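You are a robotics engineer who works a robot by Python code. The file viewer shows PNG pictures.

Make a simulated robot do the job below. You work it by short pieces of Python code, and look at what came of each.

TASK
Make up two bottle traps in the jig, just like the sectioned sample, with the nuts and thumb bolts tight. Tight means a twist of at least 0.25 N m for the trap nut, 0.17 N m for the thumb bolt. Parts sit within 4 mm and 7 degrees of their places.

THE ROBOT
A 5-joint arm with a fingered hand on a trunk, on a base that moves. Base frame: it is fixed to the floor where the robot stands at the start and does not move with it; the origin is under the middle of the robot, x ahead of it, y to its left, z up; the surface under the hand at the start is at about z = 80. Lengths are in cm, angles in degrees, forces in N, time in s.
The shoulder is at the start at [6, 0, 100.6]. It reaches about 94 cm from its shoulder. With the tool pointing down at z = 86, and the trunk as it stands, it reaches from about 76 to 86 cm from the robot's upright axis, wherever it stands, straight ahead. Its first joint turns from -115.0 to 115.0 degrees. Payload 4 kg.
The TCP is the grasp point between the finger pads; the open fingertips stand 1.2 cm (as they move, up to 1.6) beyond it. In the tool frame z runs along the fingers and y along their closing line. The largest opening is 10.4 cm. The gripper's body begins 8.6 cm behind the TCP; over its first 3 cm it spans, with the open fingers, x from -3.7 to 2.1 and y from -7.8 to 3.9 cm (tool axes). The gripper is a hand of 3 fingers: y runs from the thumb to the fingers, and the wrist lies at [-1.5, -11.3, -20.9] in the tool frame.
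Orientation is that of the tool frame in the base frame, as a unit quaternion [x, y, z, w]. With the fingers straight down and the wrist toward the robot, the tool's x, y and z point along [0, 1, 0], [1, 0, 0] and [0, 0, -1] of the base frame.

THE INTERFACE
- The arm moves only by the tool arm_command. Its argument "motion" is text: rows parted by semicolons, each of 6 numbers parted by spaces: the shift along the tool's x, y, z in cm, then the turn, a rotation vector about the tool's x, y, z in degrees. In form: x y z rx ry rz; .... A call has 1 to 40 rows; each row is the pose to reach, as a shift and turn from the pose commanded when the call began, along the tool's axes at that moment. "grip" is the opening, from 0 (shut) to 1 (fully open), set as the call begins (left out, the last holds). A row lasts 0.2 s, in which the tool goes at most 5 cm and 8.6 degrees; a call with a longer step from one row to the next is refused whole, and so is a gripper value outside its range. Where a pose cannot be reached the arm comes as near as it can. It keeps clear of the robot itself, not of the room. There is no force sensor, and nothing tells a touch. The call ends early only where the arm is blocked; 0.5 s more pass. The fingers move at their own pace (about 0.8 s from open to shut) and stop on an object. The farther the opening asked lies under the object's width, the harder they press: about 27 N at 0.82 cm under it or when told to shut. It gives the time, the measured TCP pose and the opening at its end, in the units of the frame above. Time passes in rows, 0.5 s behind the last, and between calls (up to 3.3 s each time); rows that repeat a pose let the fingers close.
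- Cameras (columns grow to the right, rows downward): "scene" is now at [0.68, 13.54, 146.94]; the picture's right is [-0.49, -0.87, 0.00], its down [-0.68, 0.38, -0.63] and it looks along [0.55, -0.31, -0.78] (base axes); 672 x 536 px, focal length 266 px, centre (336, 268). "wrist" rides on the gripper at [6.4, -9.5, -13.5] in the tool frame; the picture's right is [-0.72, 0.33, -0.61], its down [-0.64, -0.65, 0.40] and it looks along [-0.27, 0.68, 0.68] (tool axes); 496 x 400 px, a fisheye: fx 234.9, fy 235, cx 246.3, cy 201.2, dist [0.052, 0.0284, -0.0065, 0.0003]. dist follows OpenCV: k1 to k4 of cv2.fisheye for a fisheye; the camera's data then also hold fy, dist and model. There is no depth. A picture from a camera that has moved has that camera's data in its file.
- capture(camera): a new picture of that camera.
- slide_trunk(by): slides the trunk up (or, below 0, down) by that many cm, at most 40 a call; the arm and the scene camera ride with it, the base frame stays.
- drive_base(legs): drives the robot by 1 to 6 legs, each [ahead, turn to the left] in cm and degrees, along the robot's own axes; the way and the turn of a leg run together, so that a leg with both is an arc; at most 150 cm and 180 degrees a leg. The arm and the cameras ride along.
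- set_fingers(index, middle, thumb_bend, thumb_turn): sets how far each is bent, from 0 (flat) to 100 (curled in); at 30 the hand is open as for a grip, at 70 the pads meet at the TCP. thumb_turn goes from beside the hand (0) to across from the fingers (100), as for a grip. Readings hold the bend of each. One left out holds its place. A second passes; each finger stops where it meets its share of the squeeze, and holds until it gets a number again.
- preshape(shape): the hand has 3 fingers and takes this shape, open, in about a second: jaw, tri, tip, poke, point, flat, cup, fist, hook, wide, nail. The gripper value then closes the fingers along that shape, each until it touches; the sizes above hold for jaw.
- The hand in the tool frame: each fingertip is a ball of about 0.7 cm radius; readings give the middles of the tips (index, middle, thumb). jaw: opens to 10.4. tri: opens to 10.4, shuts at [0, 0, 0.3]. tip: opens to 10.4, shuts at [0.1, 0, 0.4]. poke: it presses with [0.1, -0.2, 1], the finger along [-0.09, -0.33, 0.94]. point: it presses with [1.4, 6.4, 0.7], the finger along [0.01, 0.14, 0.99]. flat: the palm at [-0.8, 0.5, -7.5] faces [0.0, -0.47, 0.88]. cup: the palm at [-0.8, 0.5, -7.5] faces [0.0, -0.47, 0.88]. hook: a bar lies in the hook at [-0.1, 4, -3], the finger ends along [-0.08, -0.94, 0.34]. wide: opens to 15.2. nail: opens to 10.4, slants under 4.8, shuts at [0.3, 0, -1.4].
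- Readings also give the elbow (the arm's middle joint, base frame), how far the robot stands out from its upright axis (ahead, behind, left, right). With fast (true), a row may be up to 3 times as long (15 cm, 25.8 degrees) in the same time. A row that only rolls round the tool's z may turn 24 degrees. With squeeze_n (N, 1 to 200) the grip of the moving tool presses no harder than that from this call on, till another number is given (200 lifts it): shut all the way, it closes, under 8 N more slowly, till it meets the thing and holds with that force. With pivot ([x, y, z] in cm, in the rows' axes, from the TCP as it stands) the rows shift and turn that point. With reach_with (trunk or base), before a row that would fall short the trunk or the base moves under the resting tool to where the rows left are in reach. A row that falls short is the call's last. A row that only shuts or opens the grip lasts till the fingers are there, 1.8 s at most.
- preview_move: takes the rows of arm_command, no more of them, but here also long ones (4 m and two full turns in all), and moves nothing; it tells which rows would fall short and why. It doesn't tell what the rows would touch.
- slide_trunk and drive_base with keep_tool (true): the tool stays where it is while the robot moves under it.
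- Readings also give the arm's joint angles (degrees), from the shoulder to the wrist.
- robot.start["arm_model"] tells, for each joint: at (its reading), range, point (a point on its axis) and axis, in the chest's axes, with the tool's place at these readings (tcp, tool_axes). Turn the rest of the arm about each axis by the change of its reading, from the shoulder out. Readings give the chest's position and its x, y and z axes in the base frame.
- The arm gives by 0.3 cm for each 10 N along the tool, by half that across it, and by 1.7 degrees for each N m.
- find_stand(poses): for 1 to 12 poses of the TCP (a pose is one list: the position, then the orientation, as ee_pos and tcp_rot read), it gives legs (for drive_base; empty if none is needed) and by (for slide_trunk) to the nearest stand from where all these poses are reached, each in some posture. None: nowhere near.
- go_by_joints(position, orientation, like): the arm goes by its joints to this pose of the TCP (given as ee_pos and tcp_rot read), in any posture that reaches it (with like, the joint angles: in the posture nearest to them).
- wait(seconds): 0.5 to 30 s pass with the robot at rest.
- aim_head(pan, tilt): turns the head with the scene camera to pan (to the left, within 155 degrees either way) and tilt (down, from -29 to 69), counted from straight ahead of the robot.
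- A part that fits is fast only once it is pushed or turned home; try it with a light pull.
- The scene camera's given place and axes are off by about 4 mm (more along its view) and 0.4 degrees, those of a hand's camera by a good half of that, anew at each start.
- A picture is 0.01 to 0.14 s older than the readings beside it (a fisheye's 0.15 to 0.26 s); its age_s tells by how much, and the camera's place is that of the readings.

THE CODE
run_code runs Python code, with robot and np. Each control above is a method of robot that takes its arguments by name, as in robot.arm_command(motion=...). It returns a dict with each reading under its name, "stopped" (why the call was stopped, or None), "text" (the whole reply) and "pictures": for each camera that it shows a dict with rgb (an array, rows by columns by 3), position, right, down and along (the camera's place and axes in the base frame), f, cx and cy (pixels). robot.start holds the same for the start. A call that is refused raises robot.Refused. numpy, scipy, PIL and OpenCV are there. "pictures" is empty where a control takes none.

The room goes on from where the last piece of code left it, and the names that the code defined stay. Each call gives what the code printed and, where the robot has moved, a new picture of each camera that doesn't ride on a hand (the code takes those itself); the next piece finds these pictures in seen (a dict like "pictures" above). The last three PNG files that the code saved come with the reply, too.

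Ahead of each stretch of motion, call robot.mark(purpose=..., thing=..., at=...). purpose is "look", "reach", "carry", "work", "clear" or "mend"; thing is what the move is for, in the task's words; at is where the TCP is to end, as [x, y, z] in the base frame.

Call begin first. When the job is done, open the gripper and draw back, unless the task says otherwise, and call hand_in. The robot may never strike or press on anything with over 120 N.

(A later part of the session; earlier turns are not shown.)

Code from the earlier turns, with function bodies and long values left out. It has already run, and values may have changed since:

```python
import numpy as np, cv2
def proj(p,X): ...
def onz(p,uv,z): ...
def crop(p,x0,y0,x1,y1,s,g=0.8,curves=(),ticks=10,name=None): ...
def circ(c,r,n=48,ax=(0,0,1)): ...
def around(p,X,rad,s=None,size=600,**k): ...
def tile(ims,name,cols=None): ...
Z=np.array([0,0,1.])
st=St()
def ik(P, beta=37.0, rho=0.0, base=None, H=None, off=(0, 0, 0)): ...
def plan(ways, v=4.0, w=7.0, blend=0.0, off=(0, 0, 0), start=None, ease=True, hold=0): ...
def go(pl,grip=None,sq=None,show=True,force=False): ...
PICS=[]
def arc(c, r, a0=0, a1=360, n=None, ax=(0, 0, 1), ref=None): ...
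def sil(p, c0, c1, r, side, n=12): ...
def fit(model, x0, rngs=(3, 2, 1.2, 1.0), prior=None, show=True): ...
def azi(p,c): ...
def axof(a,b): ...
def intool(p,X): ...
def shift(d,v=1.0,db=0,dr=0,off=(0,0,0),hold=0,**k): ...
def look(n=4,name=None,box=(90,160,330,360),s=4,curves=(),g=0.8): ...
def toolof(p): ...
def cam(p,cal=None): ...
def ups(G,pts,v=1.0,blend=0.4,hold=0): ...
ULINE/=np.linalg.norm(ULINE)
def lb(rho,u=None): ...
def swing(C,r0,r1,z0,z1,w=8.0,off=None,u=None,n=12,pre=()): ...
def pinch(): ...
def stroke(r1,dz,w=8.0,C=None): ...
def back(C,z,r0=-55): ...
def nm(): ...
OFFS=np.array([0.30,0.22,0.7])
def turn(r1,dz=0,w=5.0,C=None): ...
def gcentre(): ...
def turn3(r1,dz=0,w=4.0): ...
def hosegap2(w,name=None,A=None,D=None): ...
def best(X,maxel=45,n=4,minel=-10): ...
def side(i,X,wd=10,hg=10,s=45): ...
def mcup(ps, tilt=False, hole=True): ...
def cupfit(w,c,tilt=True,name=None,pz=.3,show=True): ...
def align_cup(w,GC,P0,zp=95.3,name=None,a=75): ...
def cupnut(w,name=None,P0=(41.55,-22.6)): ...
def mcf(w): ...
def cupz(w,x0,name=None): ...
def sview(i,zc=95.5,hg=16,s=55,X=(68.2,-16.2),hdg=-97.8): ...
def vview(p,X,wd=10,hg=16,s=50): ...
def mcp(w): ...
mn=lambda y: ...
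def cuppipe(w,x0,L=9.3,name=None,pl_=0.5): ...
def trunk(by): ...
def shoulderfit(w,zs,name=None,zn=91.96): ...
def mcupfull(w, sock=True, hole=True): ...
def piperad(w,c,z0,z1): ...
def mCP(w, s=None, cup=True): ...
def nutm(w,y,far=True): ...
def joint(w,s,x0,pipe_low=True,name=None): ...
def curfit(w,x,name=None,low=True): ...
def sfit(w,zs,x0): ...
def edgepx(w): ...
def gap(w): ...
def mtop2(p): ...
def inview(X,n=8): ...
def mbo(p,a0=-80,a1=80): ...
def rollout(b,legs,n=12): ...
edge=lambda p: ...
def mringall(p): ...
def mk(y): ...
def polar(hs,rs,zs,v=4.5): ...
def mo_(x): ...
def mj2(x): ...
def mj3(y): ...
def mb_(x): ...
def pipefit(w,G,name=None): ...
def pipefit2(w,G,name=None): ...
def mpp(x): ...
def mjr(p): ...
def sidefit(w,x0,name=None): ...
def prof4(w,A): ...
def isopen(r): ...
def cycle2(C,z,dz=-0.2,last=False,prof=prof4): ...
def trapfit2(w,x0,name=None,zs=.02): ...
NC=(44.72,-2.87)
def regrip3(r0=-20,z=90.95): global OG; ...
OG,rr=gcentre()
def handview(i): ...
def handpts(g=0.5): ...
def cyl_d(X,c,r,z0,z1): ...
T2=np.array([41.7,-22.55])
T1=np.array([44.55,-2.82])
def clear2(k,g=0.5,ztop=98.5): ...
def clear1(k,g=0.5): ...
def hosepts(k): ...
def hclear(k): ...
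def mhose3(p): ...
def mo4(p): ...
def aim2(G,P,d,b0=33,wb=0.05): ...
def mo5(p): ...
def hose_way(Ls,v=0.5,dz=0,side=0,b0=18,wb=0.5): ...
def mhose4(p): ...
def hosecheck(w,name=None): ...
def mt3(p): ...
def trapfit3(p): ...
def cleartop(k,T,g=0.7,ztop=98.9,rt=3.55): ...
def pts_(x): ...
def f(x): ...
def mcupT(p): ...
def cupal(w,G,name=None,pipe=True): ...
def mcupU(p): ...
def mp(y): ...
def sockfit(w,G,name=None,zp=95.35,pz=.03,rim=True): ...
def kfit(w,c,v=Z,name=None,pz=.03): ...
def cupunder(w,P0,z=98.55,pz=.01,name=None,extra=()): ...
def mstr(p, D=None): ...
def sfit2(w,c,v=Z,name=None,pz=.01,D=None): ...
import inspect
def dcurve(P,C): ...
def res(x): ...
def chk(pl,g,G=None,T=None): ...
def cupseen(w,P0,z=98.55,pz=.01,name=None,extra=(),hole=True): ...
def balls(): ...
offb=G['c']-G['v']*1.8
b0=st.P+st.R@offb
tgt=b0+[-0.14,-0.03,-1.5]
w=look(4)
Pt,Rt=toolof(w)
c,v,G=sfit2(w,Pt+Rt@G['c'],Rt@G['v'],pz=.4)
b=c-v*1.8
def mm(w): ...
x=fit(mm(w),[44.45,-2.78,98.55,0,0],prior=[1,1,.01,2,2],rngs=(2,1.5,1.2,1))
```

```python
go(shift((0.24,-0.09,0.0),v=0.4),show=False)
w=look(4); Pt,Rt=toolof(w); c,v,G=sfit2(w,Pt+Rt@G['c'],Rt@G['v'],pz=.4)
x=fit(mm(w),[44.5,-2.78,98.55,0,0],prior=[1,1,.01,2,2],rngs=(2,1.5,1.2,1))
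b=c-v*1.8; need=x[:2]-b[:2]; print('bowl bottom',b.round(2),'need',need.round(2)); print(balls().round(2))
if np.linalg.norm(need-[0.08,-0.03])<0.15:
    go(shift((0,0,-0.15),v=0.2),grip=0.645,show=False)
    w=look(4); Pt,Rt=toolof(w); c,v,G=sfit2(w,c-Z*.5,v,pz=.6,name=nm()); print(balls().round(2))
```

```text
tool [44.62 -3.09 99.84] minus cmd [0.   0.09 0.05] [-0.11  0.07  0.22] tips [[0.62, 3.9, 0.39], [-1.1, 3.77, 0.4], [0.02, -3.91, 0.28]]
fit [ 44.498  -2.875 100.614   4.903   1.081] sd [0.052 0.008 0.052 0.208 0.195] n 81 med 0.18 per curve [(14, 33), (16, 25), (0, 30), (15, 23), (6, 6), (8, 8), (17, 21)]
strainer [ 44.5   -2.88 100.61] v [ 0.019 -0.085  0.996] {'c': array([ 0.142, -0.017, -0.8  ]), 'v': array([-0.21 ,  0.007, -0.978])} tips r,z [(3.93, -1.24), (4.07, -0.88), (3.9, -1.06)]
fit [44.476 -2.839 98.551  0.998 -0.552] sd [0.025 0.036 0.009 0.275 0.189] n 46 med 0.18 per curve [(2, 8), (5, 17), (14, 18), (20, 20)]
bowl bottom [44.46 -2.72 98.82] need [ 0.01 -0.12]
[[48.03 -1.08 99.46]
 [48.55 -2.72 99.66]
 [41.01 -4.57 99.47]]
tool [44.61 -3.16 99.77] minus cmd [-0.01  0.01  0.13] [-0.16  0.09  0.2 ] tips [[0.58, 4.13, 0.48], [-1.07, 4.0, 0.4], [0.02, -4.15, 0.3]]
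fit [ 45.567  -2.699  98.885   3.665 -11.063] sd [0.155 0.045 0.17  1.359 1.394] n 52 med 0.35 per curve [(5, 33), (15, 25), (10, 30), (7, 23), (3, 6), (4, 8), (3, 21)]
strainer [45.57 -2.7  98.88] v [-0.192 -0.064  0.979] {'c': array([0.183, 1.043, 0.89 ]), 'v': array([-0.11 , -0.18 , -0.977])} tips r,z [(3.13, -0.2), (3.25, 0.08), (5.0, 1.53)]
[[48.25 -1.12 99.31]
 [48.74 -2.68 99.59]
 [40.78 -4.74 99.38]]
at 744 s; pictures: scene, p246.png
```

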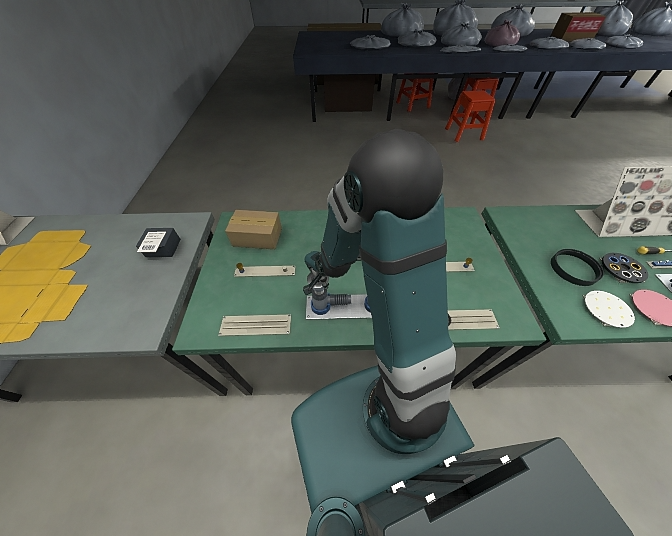

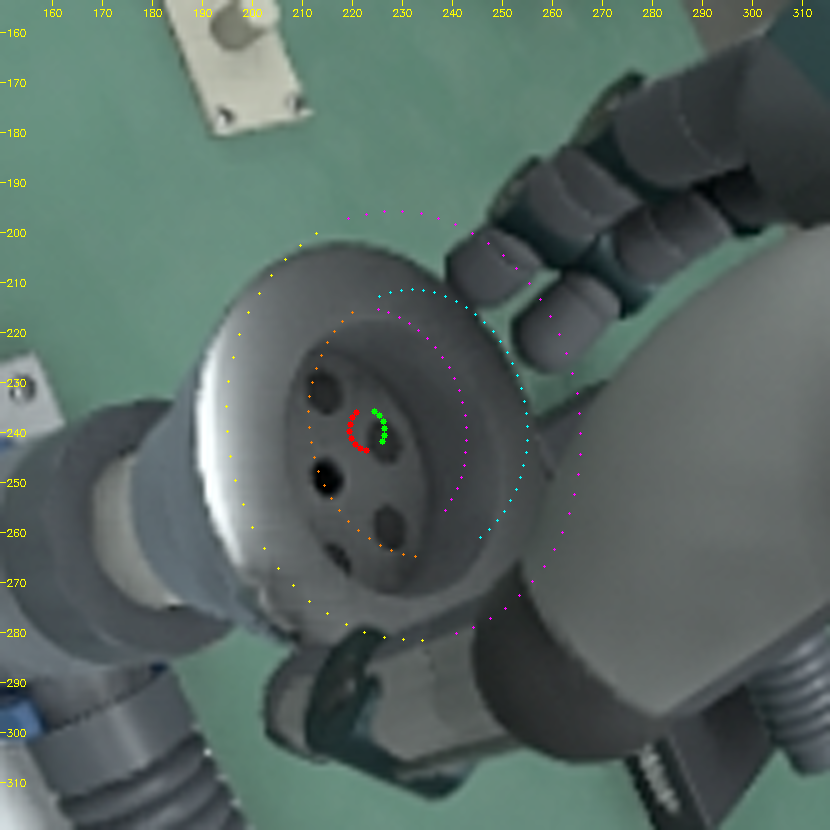

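```python
c,v,G=sfit2(w,np.array([44.45,-2.83,99.05]),Z,pz=.3,name=nm())
x=fit(mm(w),[44.5,-2.78,98.55,0,0],prior=[1,1,.01,2,2],rngs=(2,1.5,1.2,1))
```

```text
fit [44.343 -2.769 99.21   0.053  0.257] sd [0.038 0.008 0.043 0.243 0.208] n 110 med 0.2 per curve [(15, 33), (17, 25), (20, 30), (19, 23), (6, 6), (8, 8), (20, 21)]
strainer [44.34 -2.77 99.21] v [ 0.004 -0.001  1.   ] {'c': array([ 0.532, -0.109,  0.493]), 'v': array([-0.128,  0.026, -0.991])} tips r,z [(4.24, 0.11), (4.39, 0.4), (4.07, 0.15)]
fit [44.479 -2.735 98.551 -0.138  0.035] sd [0.013 0.018 0.009 0.165 0.1  ] n 55 med 0.18 per curve [(6, 8), (13, 17), (11, 18), (20, 20)]
at 744 s; pictures: p247.png
```

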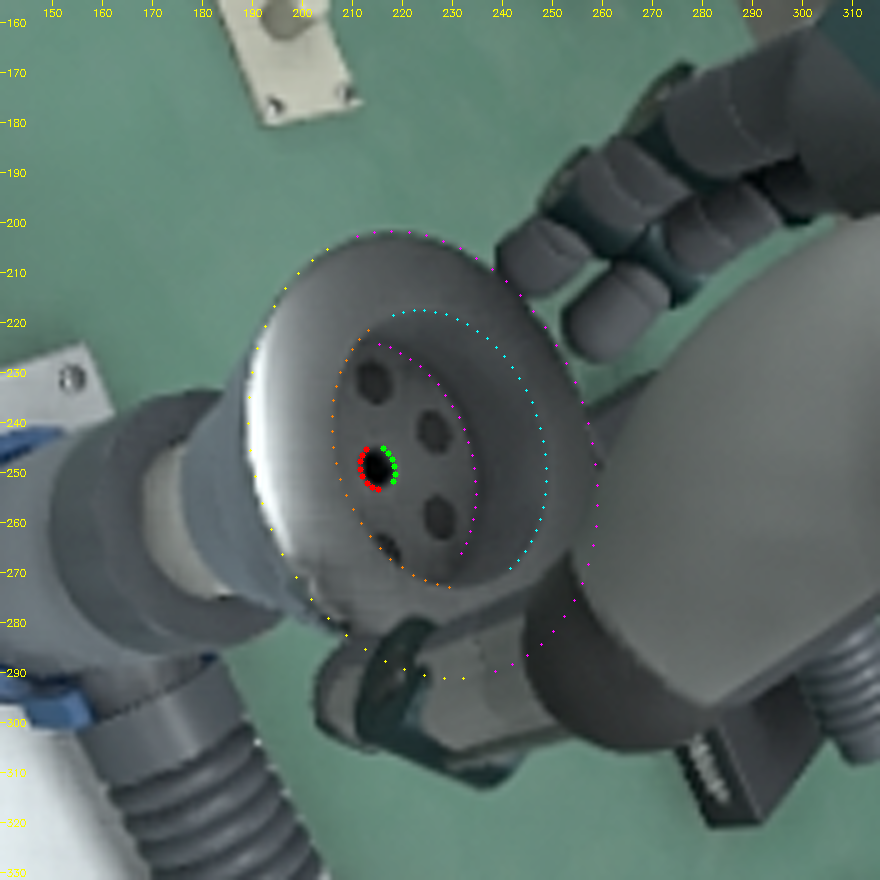

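```python
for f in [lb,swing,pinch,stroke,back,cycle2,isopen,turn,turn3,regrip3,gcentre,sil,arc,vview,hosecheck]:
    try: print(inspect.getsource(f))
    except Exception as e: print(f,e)
print(OG,NC)
for H in (121.8,126,130,135):
    k=ik([66.3,27.6,84],37,0,H=H); print(H,k['ok'],k['q'].round(0))
```

```text
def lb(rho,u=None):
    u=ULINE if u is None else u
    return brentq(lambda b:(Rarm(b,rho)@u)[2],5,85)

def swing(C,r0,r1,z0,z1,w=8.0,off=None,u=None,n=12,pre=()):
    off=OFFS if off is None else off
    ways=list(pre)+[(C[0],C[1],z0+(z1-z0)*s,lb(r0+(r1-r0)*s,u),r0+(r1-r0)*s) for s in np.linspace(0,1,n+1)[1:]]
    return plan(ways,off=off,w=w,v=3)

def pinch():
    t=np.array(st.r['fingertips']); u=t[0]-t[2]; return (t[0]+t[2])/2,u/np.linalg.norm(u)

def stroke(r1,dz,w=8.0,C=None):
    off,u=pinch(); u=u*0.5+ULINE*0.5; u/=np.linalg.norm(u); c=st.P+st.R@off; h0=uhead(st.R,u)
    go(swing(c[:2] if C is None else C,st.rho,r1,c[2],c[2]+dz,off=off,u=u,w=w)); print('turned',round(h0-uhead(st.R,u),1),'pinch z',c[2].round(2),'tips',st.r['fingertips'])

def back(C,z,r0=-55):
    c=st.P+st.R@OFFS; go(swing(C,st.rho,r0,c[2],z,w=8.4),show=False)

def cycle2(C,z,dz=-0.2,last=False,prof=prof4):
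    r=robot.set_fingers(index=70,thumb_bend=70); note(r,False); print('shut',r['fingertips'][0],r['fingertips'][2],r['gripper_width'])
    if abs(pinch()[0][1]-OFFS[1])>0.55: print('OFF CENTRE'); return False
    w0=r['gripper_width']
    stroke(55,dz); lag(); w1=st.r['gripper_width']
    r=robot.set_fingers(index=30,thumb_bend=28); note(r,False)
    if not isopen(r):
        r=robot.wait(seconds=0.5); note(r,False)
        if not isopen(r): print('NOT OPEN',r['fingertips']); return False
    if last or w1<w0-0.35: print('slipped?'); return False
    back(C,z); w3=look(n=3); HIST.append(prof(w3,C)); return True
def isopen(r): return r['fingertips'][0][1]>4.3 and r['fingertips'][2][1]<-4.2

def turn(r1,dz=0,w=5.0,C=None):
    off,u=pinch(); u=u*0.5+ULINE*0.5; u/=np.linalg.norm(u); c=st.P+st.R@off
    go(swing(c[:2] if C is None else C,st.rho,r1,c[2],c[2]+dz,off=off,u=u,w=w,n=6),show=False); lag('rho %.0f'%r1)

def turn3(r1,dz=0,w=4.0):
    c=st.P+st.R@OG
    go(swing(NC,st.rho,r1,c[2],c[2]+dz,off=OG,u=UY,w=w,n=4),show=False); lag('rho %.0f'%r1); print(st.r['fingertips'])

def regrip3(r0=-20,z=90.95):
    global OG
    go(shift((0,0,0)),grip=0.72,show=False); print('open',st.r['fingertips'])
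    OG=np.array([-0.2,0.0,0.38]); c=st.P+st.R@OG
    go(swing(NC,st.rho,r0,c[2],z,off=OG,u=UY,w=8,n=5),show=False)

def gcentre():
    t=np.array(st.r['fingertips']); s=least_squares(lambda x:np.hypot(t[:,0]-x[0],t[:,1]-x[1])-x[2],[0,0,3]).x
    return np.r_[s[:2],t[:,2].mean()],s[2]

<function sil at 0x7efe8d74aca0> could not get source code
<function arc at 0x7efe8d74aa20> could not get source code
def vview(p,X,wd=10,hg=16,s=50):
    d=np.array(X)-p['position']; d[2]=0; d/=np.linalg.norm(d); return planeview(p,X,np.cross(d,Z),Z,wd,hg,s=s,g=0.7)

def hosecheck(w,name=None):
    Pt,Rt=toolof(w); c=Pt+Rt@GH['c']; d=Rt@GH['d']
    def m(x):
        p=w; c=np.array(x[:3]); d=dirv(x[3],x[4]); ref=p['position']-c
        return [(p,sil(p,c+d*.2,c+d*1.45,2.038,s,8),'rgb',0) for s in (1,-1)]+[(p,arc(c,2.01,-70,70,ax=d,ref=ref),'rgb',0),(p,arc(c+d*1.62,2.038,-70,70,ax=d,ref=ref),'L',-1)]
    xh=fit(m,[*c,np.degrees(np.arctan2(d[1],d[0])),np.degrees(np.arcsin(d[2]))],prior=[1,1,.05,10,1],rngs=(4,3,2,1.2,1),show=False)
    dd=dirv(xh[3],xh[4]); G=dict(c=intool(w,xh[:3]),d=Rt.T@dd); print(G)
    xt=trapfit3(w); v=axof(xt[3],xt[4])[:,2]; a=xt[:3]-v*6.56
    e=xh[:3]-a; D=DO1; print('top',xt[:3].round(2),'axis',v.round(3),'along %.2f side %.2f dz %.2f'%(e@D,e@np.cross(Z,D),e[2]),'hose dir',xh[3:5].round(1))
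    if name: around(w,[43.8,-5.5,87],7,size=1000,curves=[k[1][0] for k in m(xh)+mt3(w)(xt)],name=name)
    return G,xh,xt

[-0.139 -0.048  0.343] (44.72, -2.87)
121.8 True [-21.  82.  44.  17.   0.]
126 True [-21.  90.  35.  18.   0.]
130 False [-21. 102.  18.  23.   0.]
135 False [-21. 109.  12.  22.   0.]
at 744 s; pictures: none, as the robot has not moved
```

```python
OFFB=np.array([-0.14,-0.05,0.35])
robot.mark(purpose='clear',thing='strainer',at=list((st.P+[0,0,3]).round(1)))
go(shift((0,0,0.15),v=0.3),grip=0.75,sq=10,show=False)
robot.mark(purpose='reach',thing='thumb bolt',at=[66.3,27.6,84.3])
c0=st.P+st.R@OFFB
pl=plan([(c0[0],c0[1],c0[2]+3.5,st.beta,st.rho,2.0),(52,7,102.5,37,0,4.5),(64,24.5,92,37,0,4.5),(66.3,27.6,87.2,37,0,2)],off=OFFB,blend=2.0)
print([round(cleartop(k,T1,0.75,99.2),1) for k in pl])
go(pl[:3],show=False) if False else None
```

```text
[np.float64(0.3), np.float64(1.4), np.float64(2.8), np.float64(2.8), np.float64(3.7), np.float64(6.6), np.float64(9.4), np.float64(12.6), np.float64(15.1), np.float64(17.9), np.float64(19.6), np.float64(20.0), np.float64(20.2), np.float64(20.3), np.float64(20.4)]
at 744 s; pictures: scene
```

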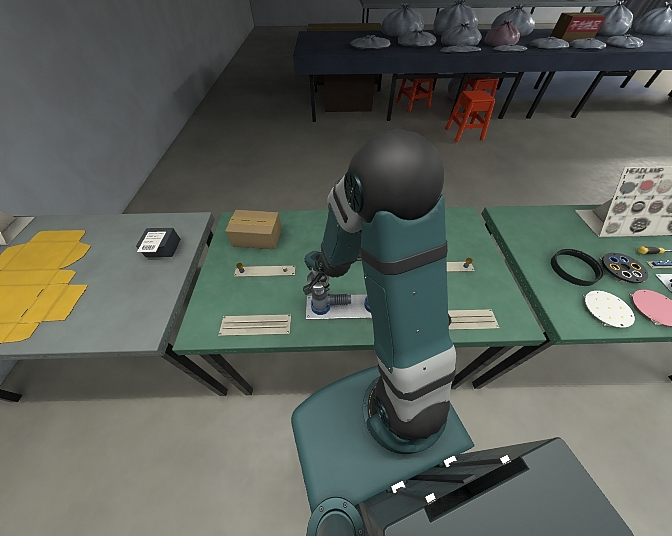

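```python
go(pl,show=False)
w=look(4)
B1=np.array([66.3,27.6,84.35])
around(w,B1-Z*1.5,5,size=900,curves=[circ(B1,1.25,36),circ(B1-Z*1.45,1.25,36)],name=nm(),g=0.7)
```

```text
tool [66.29 27.72 87.55] minus cmd [ 0.02 -0.02  0.  ] [-0.24 -0.08  0.23] tips [[0.59, 4.61, 0.4], [-1.13, 4.6, 0.34], [0.0, -4.69, 0.25]]
at 748 s; pictures: scene, p248.png
```

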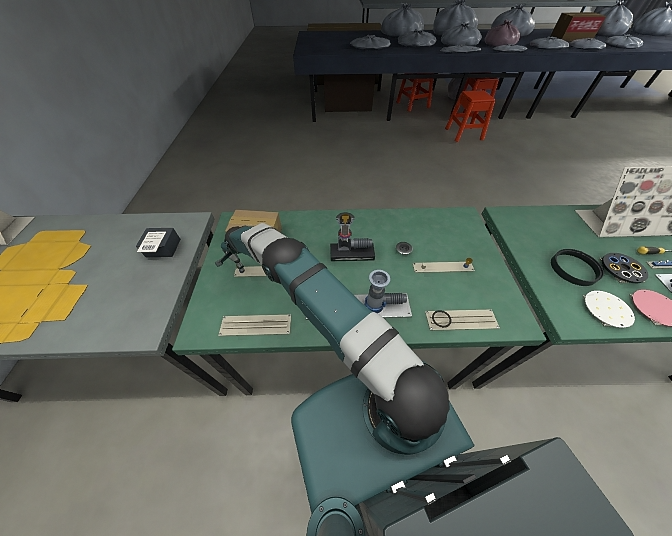

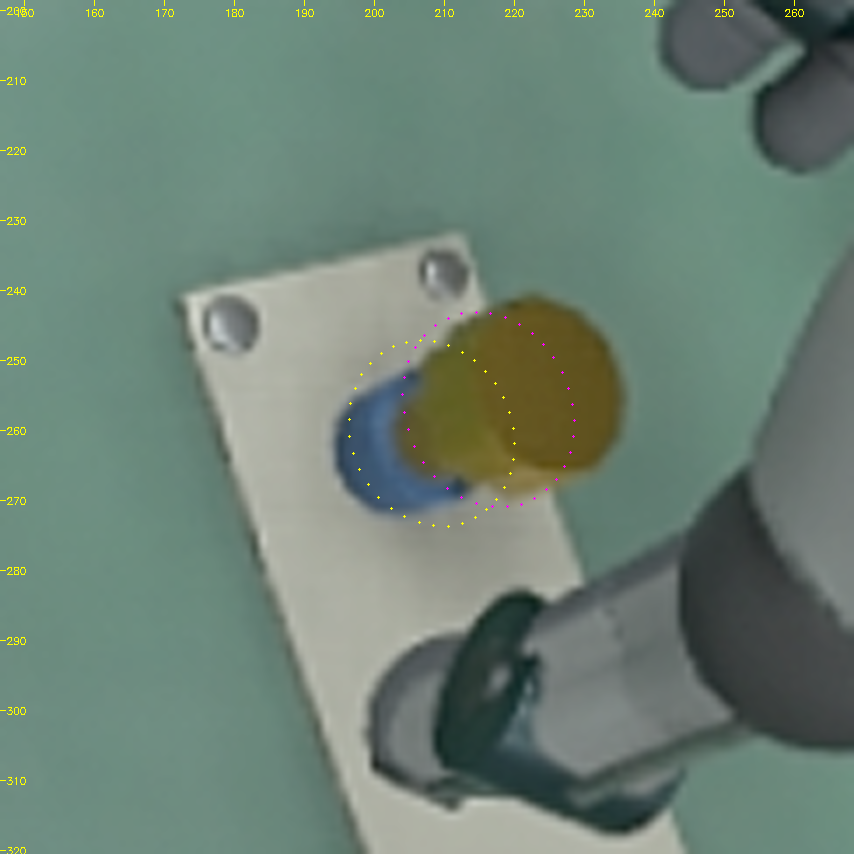

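```python
print(onz(w,(225.5,253.5),84.35), onz(w,(225.5,253.5),85))
def mbolt(p,D=None,sh=True):
    def m(x):
        c=np.array(x[:3]); v=axof(x[3],x[4])[:,2]; az=azi(p,c); r,h=x[5:7] if D is None else D
        L=[(p,arc(c,r,az-85,az+85,ax=v,n=14),'rgb',0),(p,arc(c,r,az+110,az+250,ax=v,n=10),'rgb',0)]+[(p,sil(p,c-v*.1,c-v*(h-.1),r,s,5),'rgb',0) for s in (1,-1)]
        L+=[(p,arc(c-v*h,r,az+100,az+145,ax=v,n=4),'rgb',0),(p,arc(c-v*h,r,az+215,az+260,ax=v,n=4),'rgb',0)]
        return L
    return m
c=onz(w,(225.5,253.5),84.35)[0]
x=fit(mbolt(w),[*c,0,0,1.2,1.3],prior=[1,1,.01,.2,.2,.3,.3],rngs=(3,2,1.2,1))
crop(w,185,230,245,280,15,curves=[k[1][0] for k in mbolt(w)(x)],name=nm(),g=0.7)
# earlier pictures which show the bolt
cand=[]
for i,P_ in enumerate(PICS):
    try:
        p=cam(P_) if 'mask' not in P_ else P_
    except Exception as e: continue
    d=np.linalg.norm(p['position']-x[:3])
    if d<45:
        uv=proj(p,x[:3]).ravel(); 
        if 10<uv[0]<486 and 10<uv[1]<390: cand.append((i,round(d),uv.round(0),p['position'].round(0)))
print(len(cand)); print(cand[::max(1,len(cand)//25)])
```

```text
[[67.326 27.51  84.35 ]] [[66.843 27.537 85.   ]]
fit [67.298 27.544 84.35  -0.017  0.052  1.171  1.346] sd [0.02  0.015 0.012 0.236 0.255 0.013 0.076] n 44 med 0.24 per curve [(14, 14), (9, 10), (5, 5), (2, 5), (4, 4), (3, 4)]
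20
[(0, 41, array([ 18., 155.]), array([ 56.,   7., 118.])), (2, 41, array([ 18., 155.]), array([ 56.,   7., 118.])), (179, 37, array([34., 69.]), array([ 65.,  -1., 108.])), (180, 34, array([34., 36.]), array([ 65.,  -1., 103.])), (181, 34, array([34., 36.]), array([ 65.,  -1., 103.])), (190, 26, array([ 30., 174.]), array([ 58.,  19., 107.])), (191, 23, array([ 26., 152.]), array([ 58.,  19., 103.])), (198, 37, array([241.,  74.]), array([34., 30., 99.])), (199, 36, array([255.,  59.]), array([34., 30., 96.])), (202, 37, array([299., 119.]), array([33., 36., 98.])), (203, 37, array([310., 114.]), array([33., 36., 96.])), (267, 33, array([272., 159.]), array([ 41.,  20., 102.])), (269, 31, array([290., 149.]), array([41., 20., 99.])), (283, 43, array([320., 135.]), array([29., 15., 99.])), (284, 42, array([318., 107.]), array([29., 16., 96.])), (285, 42, array([318., 107.]), array([29., 16., 96.])), (290, 31, array([77., 15.]), array([53.,  4., 99.])), (293, 32, array([79., 18.]), array([52.,  4., 99.])), (294, 32, array([79., 18.]), array([52.,  4., 99.])), (311, 21, array([225., 253.]), array([ 55.,  28., 102.]))]
at 748 s; pictures: p249.png
```

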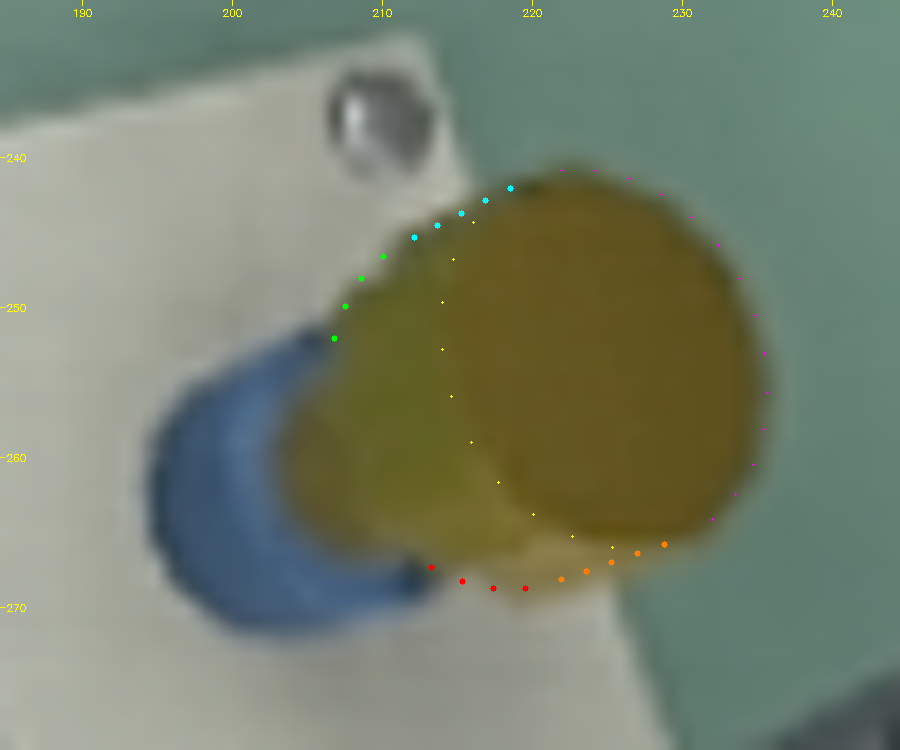

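```python
from PIL import Image
ims=[]
for i in (190,191,269,294):
    p=cam(PICS[i]) if 'mask' not in PICS[i] else PICS[i]
    ims.append(around(p,np.array([67.3,27.54,83]),3.5,size=500,curves=[circ(np.array([67.3,27.54,84.35]),1.17,24),circ(np.array([66.84,27.54,85]),1.14,12)],g=0.7))
print(type(ims[0]))
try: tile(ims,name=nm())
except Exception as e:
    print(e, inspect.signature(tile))
```

```text
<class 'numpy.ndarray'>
at 748 s; pictures: none, as the robot has not moved
```

```python
def savetile(ims,cols=2):
    h=max(i.shape[0] for i in ims); wd=max(i.shape[1] for i in ims); rows=(len(ims)+cols-1)//cols
    A=np.zeros((rows*h,cols*wd,3),np.uint8)
    for n,i in enumerate(ims): A[(n//cols)*h:(n//cols)*h+i.shape[0],(n%cols)*wd:(n%cols)*wd+i.shape[1]]=i[:,:,:3]
    f=nm(); f=f if f.endswith('.png') else f+'.png'; Image.fromarray(A).save(f)
savetile(ims)
```

```text
at 748 s; pictures: p251.png
```

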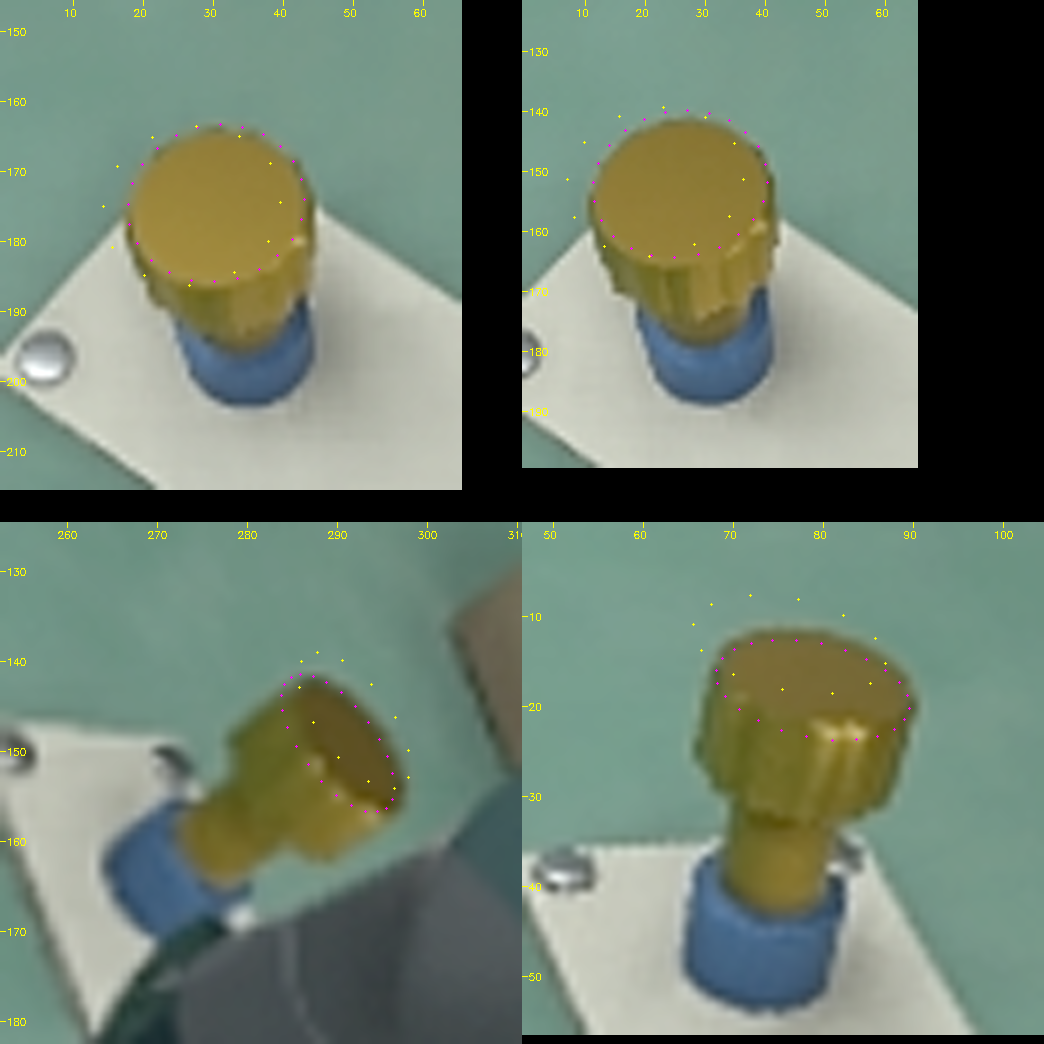

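```python
BD=(1.19,1.4)
OFFB=np.array([-0.2,-0.06,0.35])
B1=x[:3].copy()
robot.mark(purpose='reach',thing='thumb bolt',at=[67.3,27.6,84.25])
go(plan([(B1[0],B1[1],85.6,37,0,1.2),(B1[0],B1[1],83.88,37,0,0.8)],off=OFFB,blend=0.6),grip=0.42,show=False)
w=look(4)
def bfit(w,c,v=Z,pz=.01,pt=.3,name=None):
    m=mbolt(w,BD); x=fit(m,[*c,-np.degrees(v[1]),np.degrees(v[0])],prior=[1,1,pz,pt,pt],rngs=(4,3,2,1.2,1))
    v=axof(x[3],x[4])[:,2]; c=x[:3]; Pt,Rt=toolof(w); G=dict(c=intool(w,c),v=Rt.T@v)
    print('bolt',c.round(2),'v',v.round(3),G,'tips r,z',[(round(float(np.linalg.norm(np.cross(t-G['c'],G['v']))),2),round(float((t-G['c'])@G['v']),2)) for t in np.array(st.r['fingertips'])])
    if name: around(w,c-v*1.5,4.5,size=900,curves=[k[1][0] for k in m(x)],name=name,g=0.7)
    return c,v,G
c,v,G=bfit(w,B1,name=nm())
```

```text
tool [67.22 27.77 84.27] minus cmd [-0.03  0.03  0.04] [-0.07  0.01  0.1 ] tips [[0.58, 2.81, 0.37], [-1.14, 2.92, 0.43], [0.01, -3.02, 0.3]]
fit [67.335 27.337 84.349  0.05   0.198] sd [0.023 0.017 0.012 0.366 0.528] n 29 med 0.24 per curve [(8, 14), (7, 10), (5, 5), (0, 5), (4, 4), (0, 4)]
bolt [67.33 27.34 84.35] v [ 0.003 -0.001  1.   ] {'c': array([-0.434, -0.128, -0.074]), 'v': array([-0.004,  0.002, -1.   ])} tips r,z [(3.11, -0.44), (3.13, -0.5), (2.92, -0.38)]
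at 749 s; pictures: scene, p252.png
```

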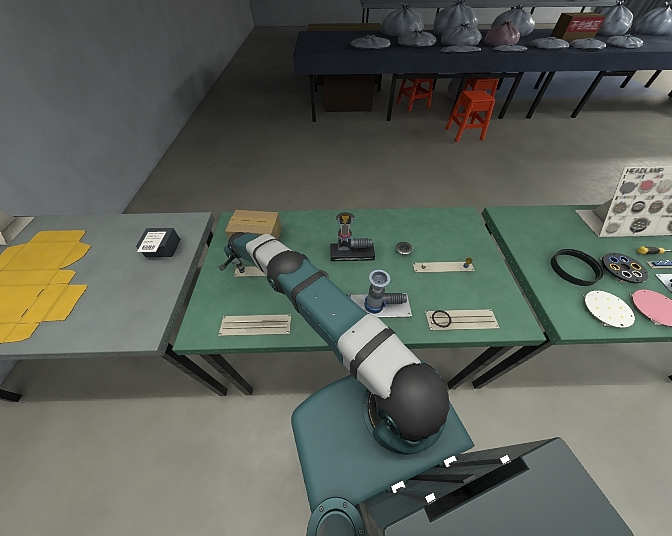

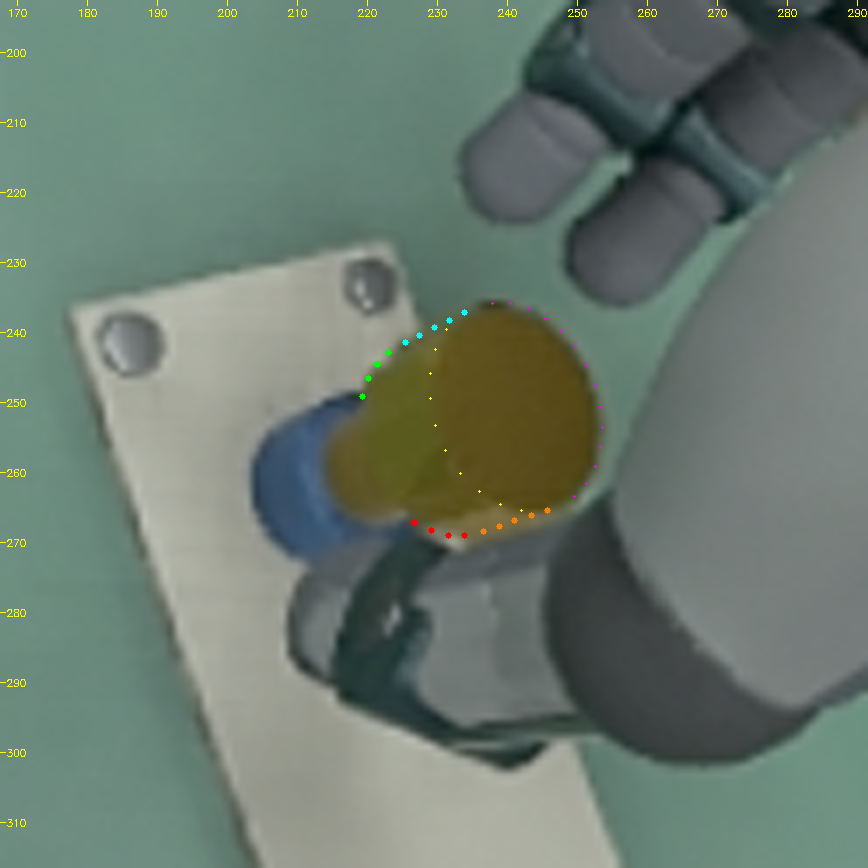

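```python
d=st.R@np.array([-0.22,-0.06,0]); d[2]=0
go(shift(d,v=0.4),show=False)
go(shift((0,0,0)),grip=0,sq=10,show=False)
w=look(4); c,v,G=bfit(w,c,name=nm()); print(st.r['gripper_width'],gcentre())
```

```text
tool [67.37 27.61 84.29] minus cmd [0.06 0.08 0.06] [-0.17 -0.11  0.26] tips [[0.66, 1.33, 0.37], [-1.13, 1.23, 0.35], [-0.03, -2.1, 0.3]]
fit [67.391 27.341 84.349  0.1    0.143] sd [0.008 0.006 0.005 0.151 0.176] n 24 med 0.1 per curve [(10, 14), (4, 10), (2, 5), (0, 5), (3, 4), (0, 4)]
bolt [67.39 27.34 84.35] v [ 0.002 -0.002  1.   ] {'c': array([-0.241, -0.12 , -0.062]), 'v': array([-0.006,  0.001, -1.   ])} tips r,z [(1.71, -0.44), (1.62, -0.41), (1.99, -0.37)]
1.66 (array([-0.147, -0.292,  0.34 ]), np.float64(1.8117676847325233))
at 752 s; pictures: scene, p253.png
```

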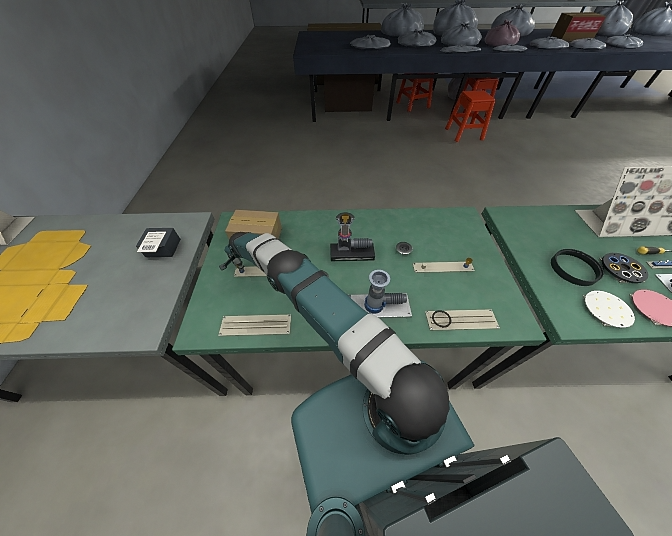

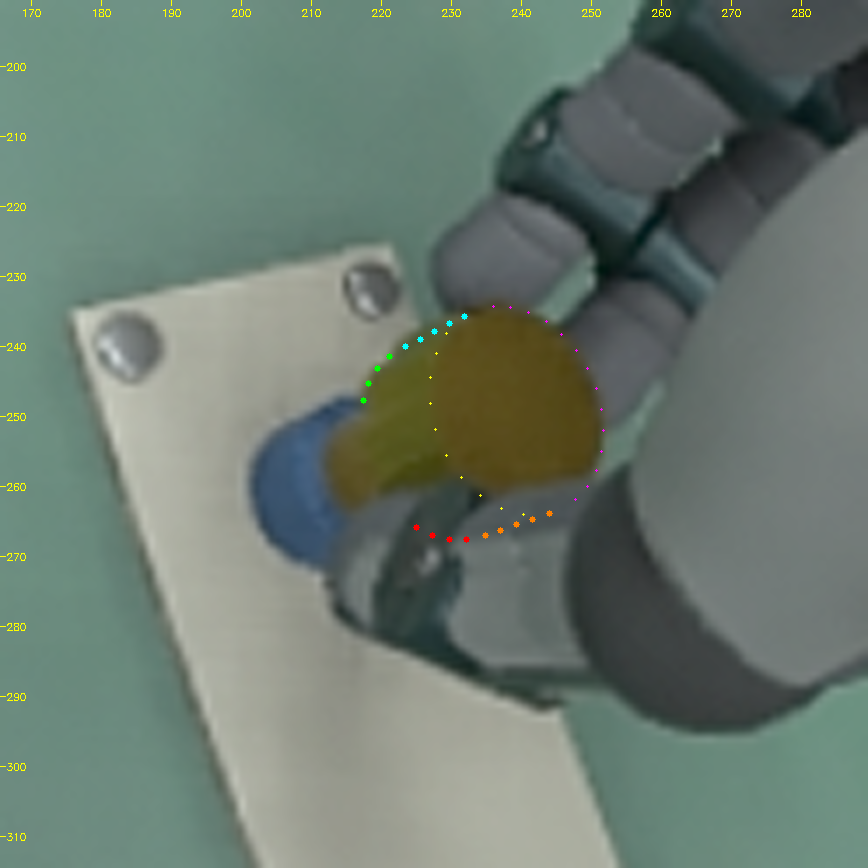

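```python
for H in (124,126,128,130,133,135,137):
    q4=[ik([*T1[:2],100.0],lb(r),r,H=H,off=OFFS)['q'] for r in (-55,-30,0,30,55)]
    q42=[ik([*T2[:2],100.0],lb(r),r,H=H,off=OFFS)['q'] for r in (-55,-30,0,30,55)]
    o=[(ik(P,37,0,H=H)['ok'],ik(P,37,0,H=H)['q'][2].round(0)) for P in ([31.8,-45.1,81.6],[66.95,-42.85,81.2],[53.7,-65.7,84.2])]
    print(H,'T1 elbow',np.max(np.array(q4)[:,2]).round(0),'wrist',np.array(q4)[:,3].round(0),'T2',np.max(np.array(q42)[:,2]).round(0),o)
print([round(lb(r),1) for r in (-55,-30,0,30,55)],ULINE)
```

```text
124 T1 elbow 148.0 wrist [-58. -29. -19. -26. -47.] T2 153.0 [(True, np.float64(126.0)), (True, np.float64(61.0)), (True, np.float64(56.0))]
126 T1 elbow 147.0 wrist [-61. -33. -23. -29. -50.] T2 152.0 [(True, np.float64(123.0)), (True, np.float64(58.0)), (True, np.float64(53.0))]
128 T1 elbow 145.0 wrist [-65. -36. -26. -33. -53.] T2 150.0 [(True, np.float64(121.0)), (True, np.float64(54.0)), (True, np.float64(50.0))]
130 T1 elbow 144.0 wrist [-67. -39. -29. -36. -56.] T2 149.0 [(True, np.float64(118.0)), (True, np.float64(50.0)), (True, np.float64(46.0))]
133 T1 elbow 141.0 wrist [-71. -43. -33. -40. -60.] T2 145.0 [(True, np.float64(114.0)), (True, np.float64(43.0)), (True, np.float64(39.0))]
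135 T1 elbow 139.0 wrist [-73. -46. -35. -42. -62.] T2 143.0 [(True, np.float64(111.0)), (True, np.float64(37.0)), (True, np.float64(32.0))]
137 T1 elbow 136.0 wrist [-75. -48. -38. -44. -64.] T2 141.0 [(True, np.float64(108.0)), (True, np.float64(27.0)), (True, np.float64(20.0))]
[58.8, 44.2, 38.2, 40.3, 49.5] [0.093 0.995 0.02 ]
at 752 s; pictures: none, as the robot has not moved
```

```python
print([ik([*T1[:2],100.0],lb(r),r,H=133,off=OFFS)['ok'] for r in (-55,55)],[ik([*T2[:2],100.0],lb(r),r,H=133,off=OFFS)['ok'] for r in (-55,55)])
robot.mark(purpose='carry',thing='thumb bolt',at=[44.5,-2.8,100.6])
GB=dict(G)
trunk(11.2)
w=look(4); Pt,Rt=toolof(w); c,v,G=bfit(w,Pt+Rt@GB['c'],Rt@GB['v'],name=nm()); print(st.r['gripper_width'],gcentre())
```

```text
[True, True] [True, True]
t 753.7 stopped None ee [67.3, 27.62, 95.51] err [-0.01  0.09  0.08] rot err [-0.1 -0.1  0.2] w 1.48 bend [65.0, 66.0, 62.0, 100.0] q [-21.   83.7  39.4  19.9  -0.2] H 132.55
H 121.8 -> 132.55
tool [67.3  27.58 95.48] minus cmd [-0.01  0.05  0.05] [-0.12 -0.09  0.21] tips [[0.67, 1.34, 0.33], [-1.13, 1.23, 0.35], [-0.04, -2.04, 0.27]]
fit [67.426 27.381 95.542  0.215  0.257] sd [0.008 0.007 0.005 0.163 0.17 ] n 26 med 0.11 per curve [(10, 14), (4, 10), (3, 5), (0, 5), (4, 4), (0, 4)]
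bolt [67.43 27.38 95.54] v [ 0.004 -0.004  1.   ] {'c': array([-0.232,  0.003, -0.062]), 'v': array([-0.008,  0.002, -1.   ])} tips r,z [(1.61, -0.4), (1.52, -0.4), (2.05, -0.34)]
1.48 (array([-0.136, -0.255,  0.317]), np.float64(1.7872827697240876))
at 754 s; pictures: scene, p254.png
```

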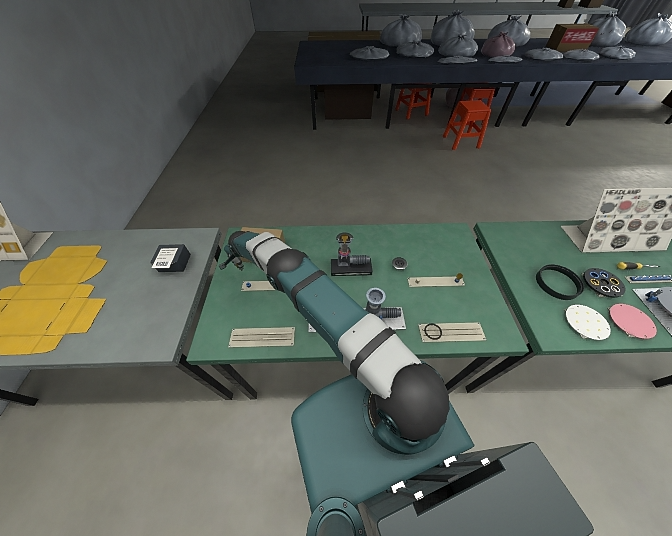

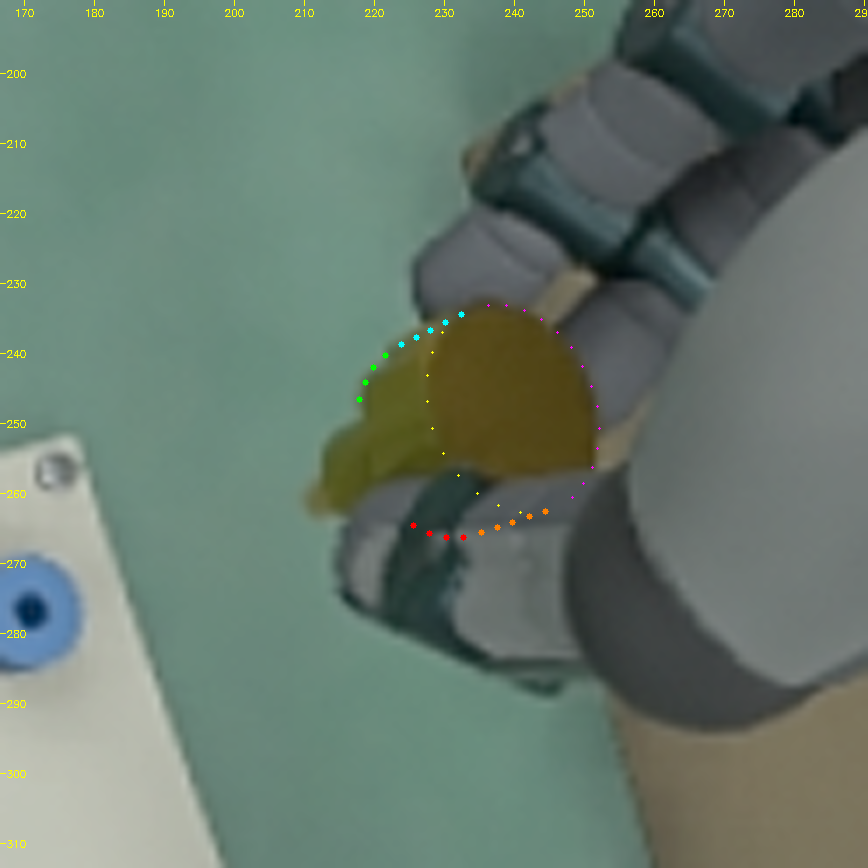

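```python
def mbolt2(p,D=None):
    def m(x):
        c=np.array(x[:3]); v=axof(x[3],x[4])[:,2]; az=azi(p,c); r,h=BD; rs,hs,ht=x[5:8] if D is None else D
        L=[(p,arc(c,r,az-40,az+85,ax=v,n=12),'rgb',0),(p,arc(c,r,az+110,az+200,ax=v,n=8),'rgb',0)]+[(p,sil(p,c-v*.1,c-v*(h-.1),r,s,5),'rgb',0) for s in (SIDE,)]
        L+=[(p,arc(c-v*h,r,az+100,az+145,ax=v,n=4),'rgb',0),(p,arc(c-v*hs,rs,az+90,az+190,ax=v,n=8),'rgb',0),(p,arc(c-v*ht,.3,az+130,az+260,ax=v,n=8),'rgb',0)]
        return L
    return m
SIDE=1
x=fit(mbolt2(w),[*c,0,0,0.7,2.9,4.1],prior=[1,1,.01,1,1,.05,.3,.3],rngs=(2,1.5,1.2,1))
crop(w,200,225,260,275,15,curves=[k[1][0] for k in mbolt2(w)(x)],name=nm(),g=0.7)
# bolt in its holder, from the side (older picture)
p=cam(PICS[294]) if 'mask' not in PICS[294] else PICS[294]
b=np.array([67.33,27.5,84.4])
around(p,b-Z*2,3.2,size=700,curves=[circ(b,1.19,24),circ(b-Z*1.4,1.19,24),circ(b-Z*2.9,.7,24),circ(b-Z*2.9,1.05,24),circ(b-Z*4.1,1.05,24)],g=0.7,name=nm())
```

```text
fit [67.454 27.406 95.542 -0.961  1.522  0.659  3.063  4.1  ] sd [0.013 0.011 0.007 0.779 0.656 0.04  0.068 0.208] n 40 med 0.14 per curve [(12, 12), (6, 8), (5, 5), (4, 4), (5, 8), (0, 8)]
at 754 s; pictures: p255.png, p256.png
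```

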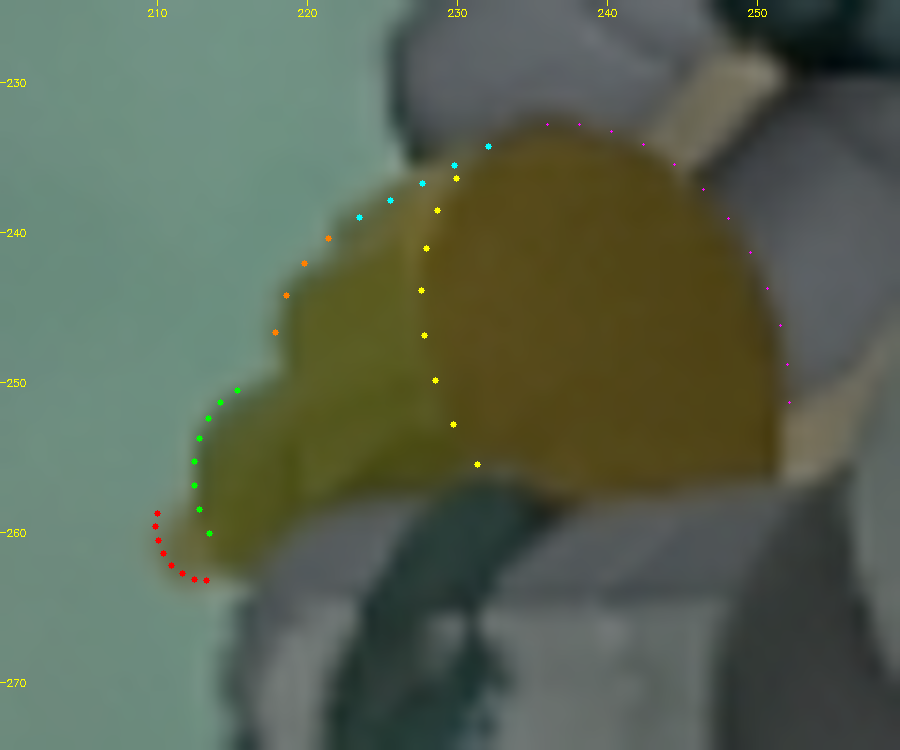

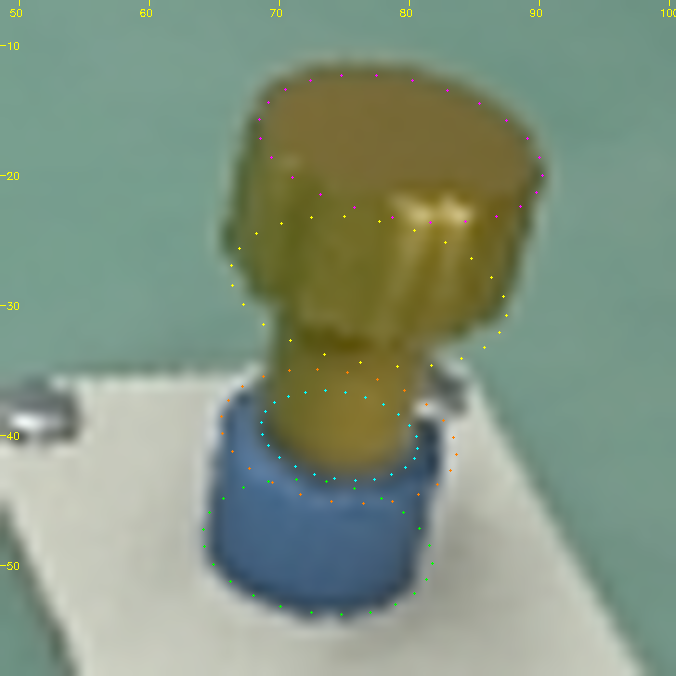

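```python
Pt,Rt=toolof(w)
c=x[:3]; v=axof(x[3],x[4])[:,2]
tipw=onz(w,(212.3,260.3),c[2]-4.05)[0]; print('tip',tipw.round(2),(c-v*4.05).round(2))
TIP=intool(w,tipw); TOP=intool(w,c); GBT=dict(c=TIP,v=(TOP-TIP)/np.linalg.norm(TOP-TIP)); print(GBT)
pl=ups(GBT,[(60,17.5,99.5,4.5),(47,0.5,102.3,4),(44.5,-2.8,101.3,2),(44.5,-2.8,99.3,1.0)],blend=1.5)
for k in pl: print((k['P']+k['R']@TIP).round(1),k['q'].round(0),round(cleartop(k,T1,0.25,99.2),1))
```

```text
tip [67.25 27.33 91.49] [67.35 27.34 91.49]
{'c': array([-0.172, -0.171,  3.988]), 'v': array([-0.013,  0.052, -0.999])}
[66.7 26.6 92. ] [-21.  80.  46.  17.  -0.] 24.5
[65.1 24.4 93.8] [-20.  72.  60.  10.  -0.] 23.1
[63.  21.5 96.2] [-19.  63.  75.   3.  -1.] 20.5
[60.9 18.7 98.5] [-18.  56.  86.  -2.  -1.] 18.6
[58.6 15.7 99.8] [-16.  50.  96.  -6.  -1.] 16.7
[ 56.3  12.6 100.3] [-15.  46. 104. -10.  -1.] 13.7
[ 54.    9.6 100.8] [-13.  42. 112. -14.  -1.] 10.3
[ 51.6   6.6 101.3] [-11.  38. 119. -17.  -1.] 7.4
[ 49.3   3.5 101.8] [ -9.  35. 126. -20.  -1.] 5.8
[ 47.1   0.7 102.2] [ -6.  32. 131. -23.  -1.] 5.8
[ 45.8  -1.1 101.8] [ -4.  31. 135. -26.  -1.] 5.5
[ 44.8  -2.4 101.2] [ -3.  32. 137. -28.  -1.] 4.9
[ 44.5  -2.8 100.3] [ -3.  33. 137. -30.  -1.] 3.9
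[44.5 -2.8 99.5] [ -3.  35. 137. -31.  -1.] 3.2
[44.5 -2.8 99.3] [ -3.  35. 137. -32.  -1.] 2.9
at 754 s; pictures: none, as the robot has not moved
```

```python
TIP=intool(w,(tipw+c-v*4.05)/2); GBT=dict(c=TIP,v=(TOP-TIP)/np.linalg.norm(TOP-TIP)); print(GBT)
pl=ups(GBT,[(60,17.5,99.5,4.5),(47,0.5,102.0,4),(44.5,-2.8,101.0,2),(44.5,-2.8,98.9,1.0)],blend=1.5)
go(pl,show=False)
w=look(4)
cs,vs,_=sfit2(w,np.array([44.45,-2.8,99.1]),Z,pz=.02)
Pt,Rt=toolof(w); tip=Pt+Rt@TIP; print('tip',tip.round(2),'hole',(cs-vs*1.668).round(2))
around(w,cs-Z*.5,4.5,size=1000,curves=[circ(cs,3.555,60,vs),circ(cs-vs*1.668,.368,16,vs),circ(tip,.3,12),circ(cs+vs*.085,2.198,40,vs)],name=nm(),g=0.7)
```

```text
{'c': array([-0.194, -0.13 ,  3.987]), 'v': array([-0.008,  0.042, -0.999])}
tool [ 44.43  -2.68 102.97] minus cmd [ 0.01 -0.09  0.08] [ 0.06 -0.11 -0.11] tips [[0.65, 1.34, 0.41], [-1.12, 1.24, 0.28], [0.03, -2.03, 0.32]]
fit [44.202 -2.868 99.111 -0.4    0.512] sd [0.013 0.006 0.021 0.318 0.21 ] n 100 med 0.18 per curve [(18, 33), (24, 25), (11, 30), (23, 23), (6, 6), (8, 8), (5, 21)]
strainer [44.2  -2.87 99.11] v [0.009 0.007 1.   ] {'c': array([-0.102, -0.429,  3.843]), 'v': array([-0.002,  0.054, -0.999])} tips r,z [(1.75, 3.52), (1.79, 3.65), (1.79, 3.43)]
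tip [44.52 -2.89 98.98] hole [44.19 -2.88 97.44]
at 757 s; pictures: scene, p257.png
```

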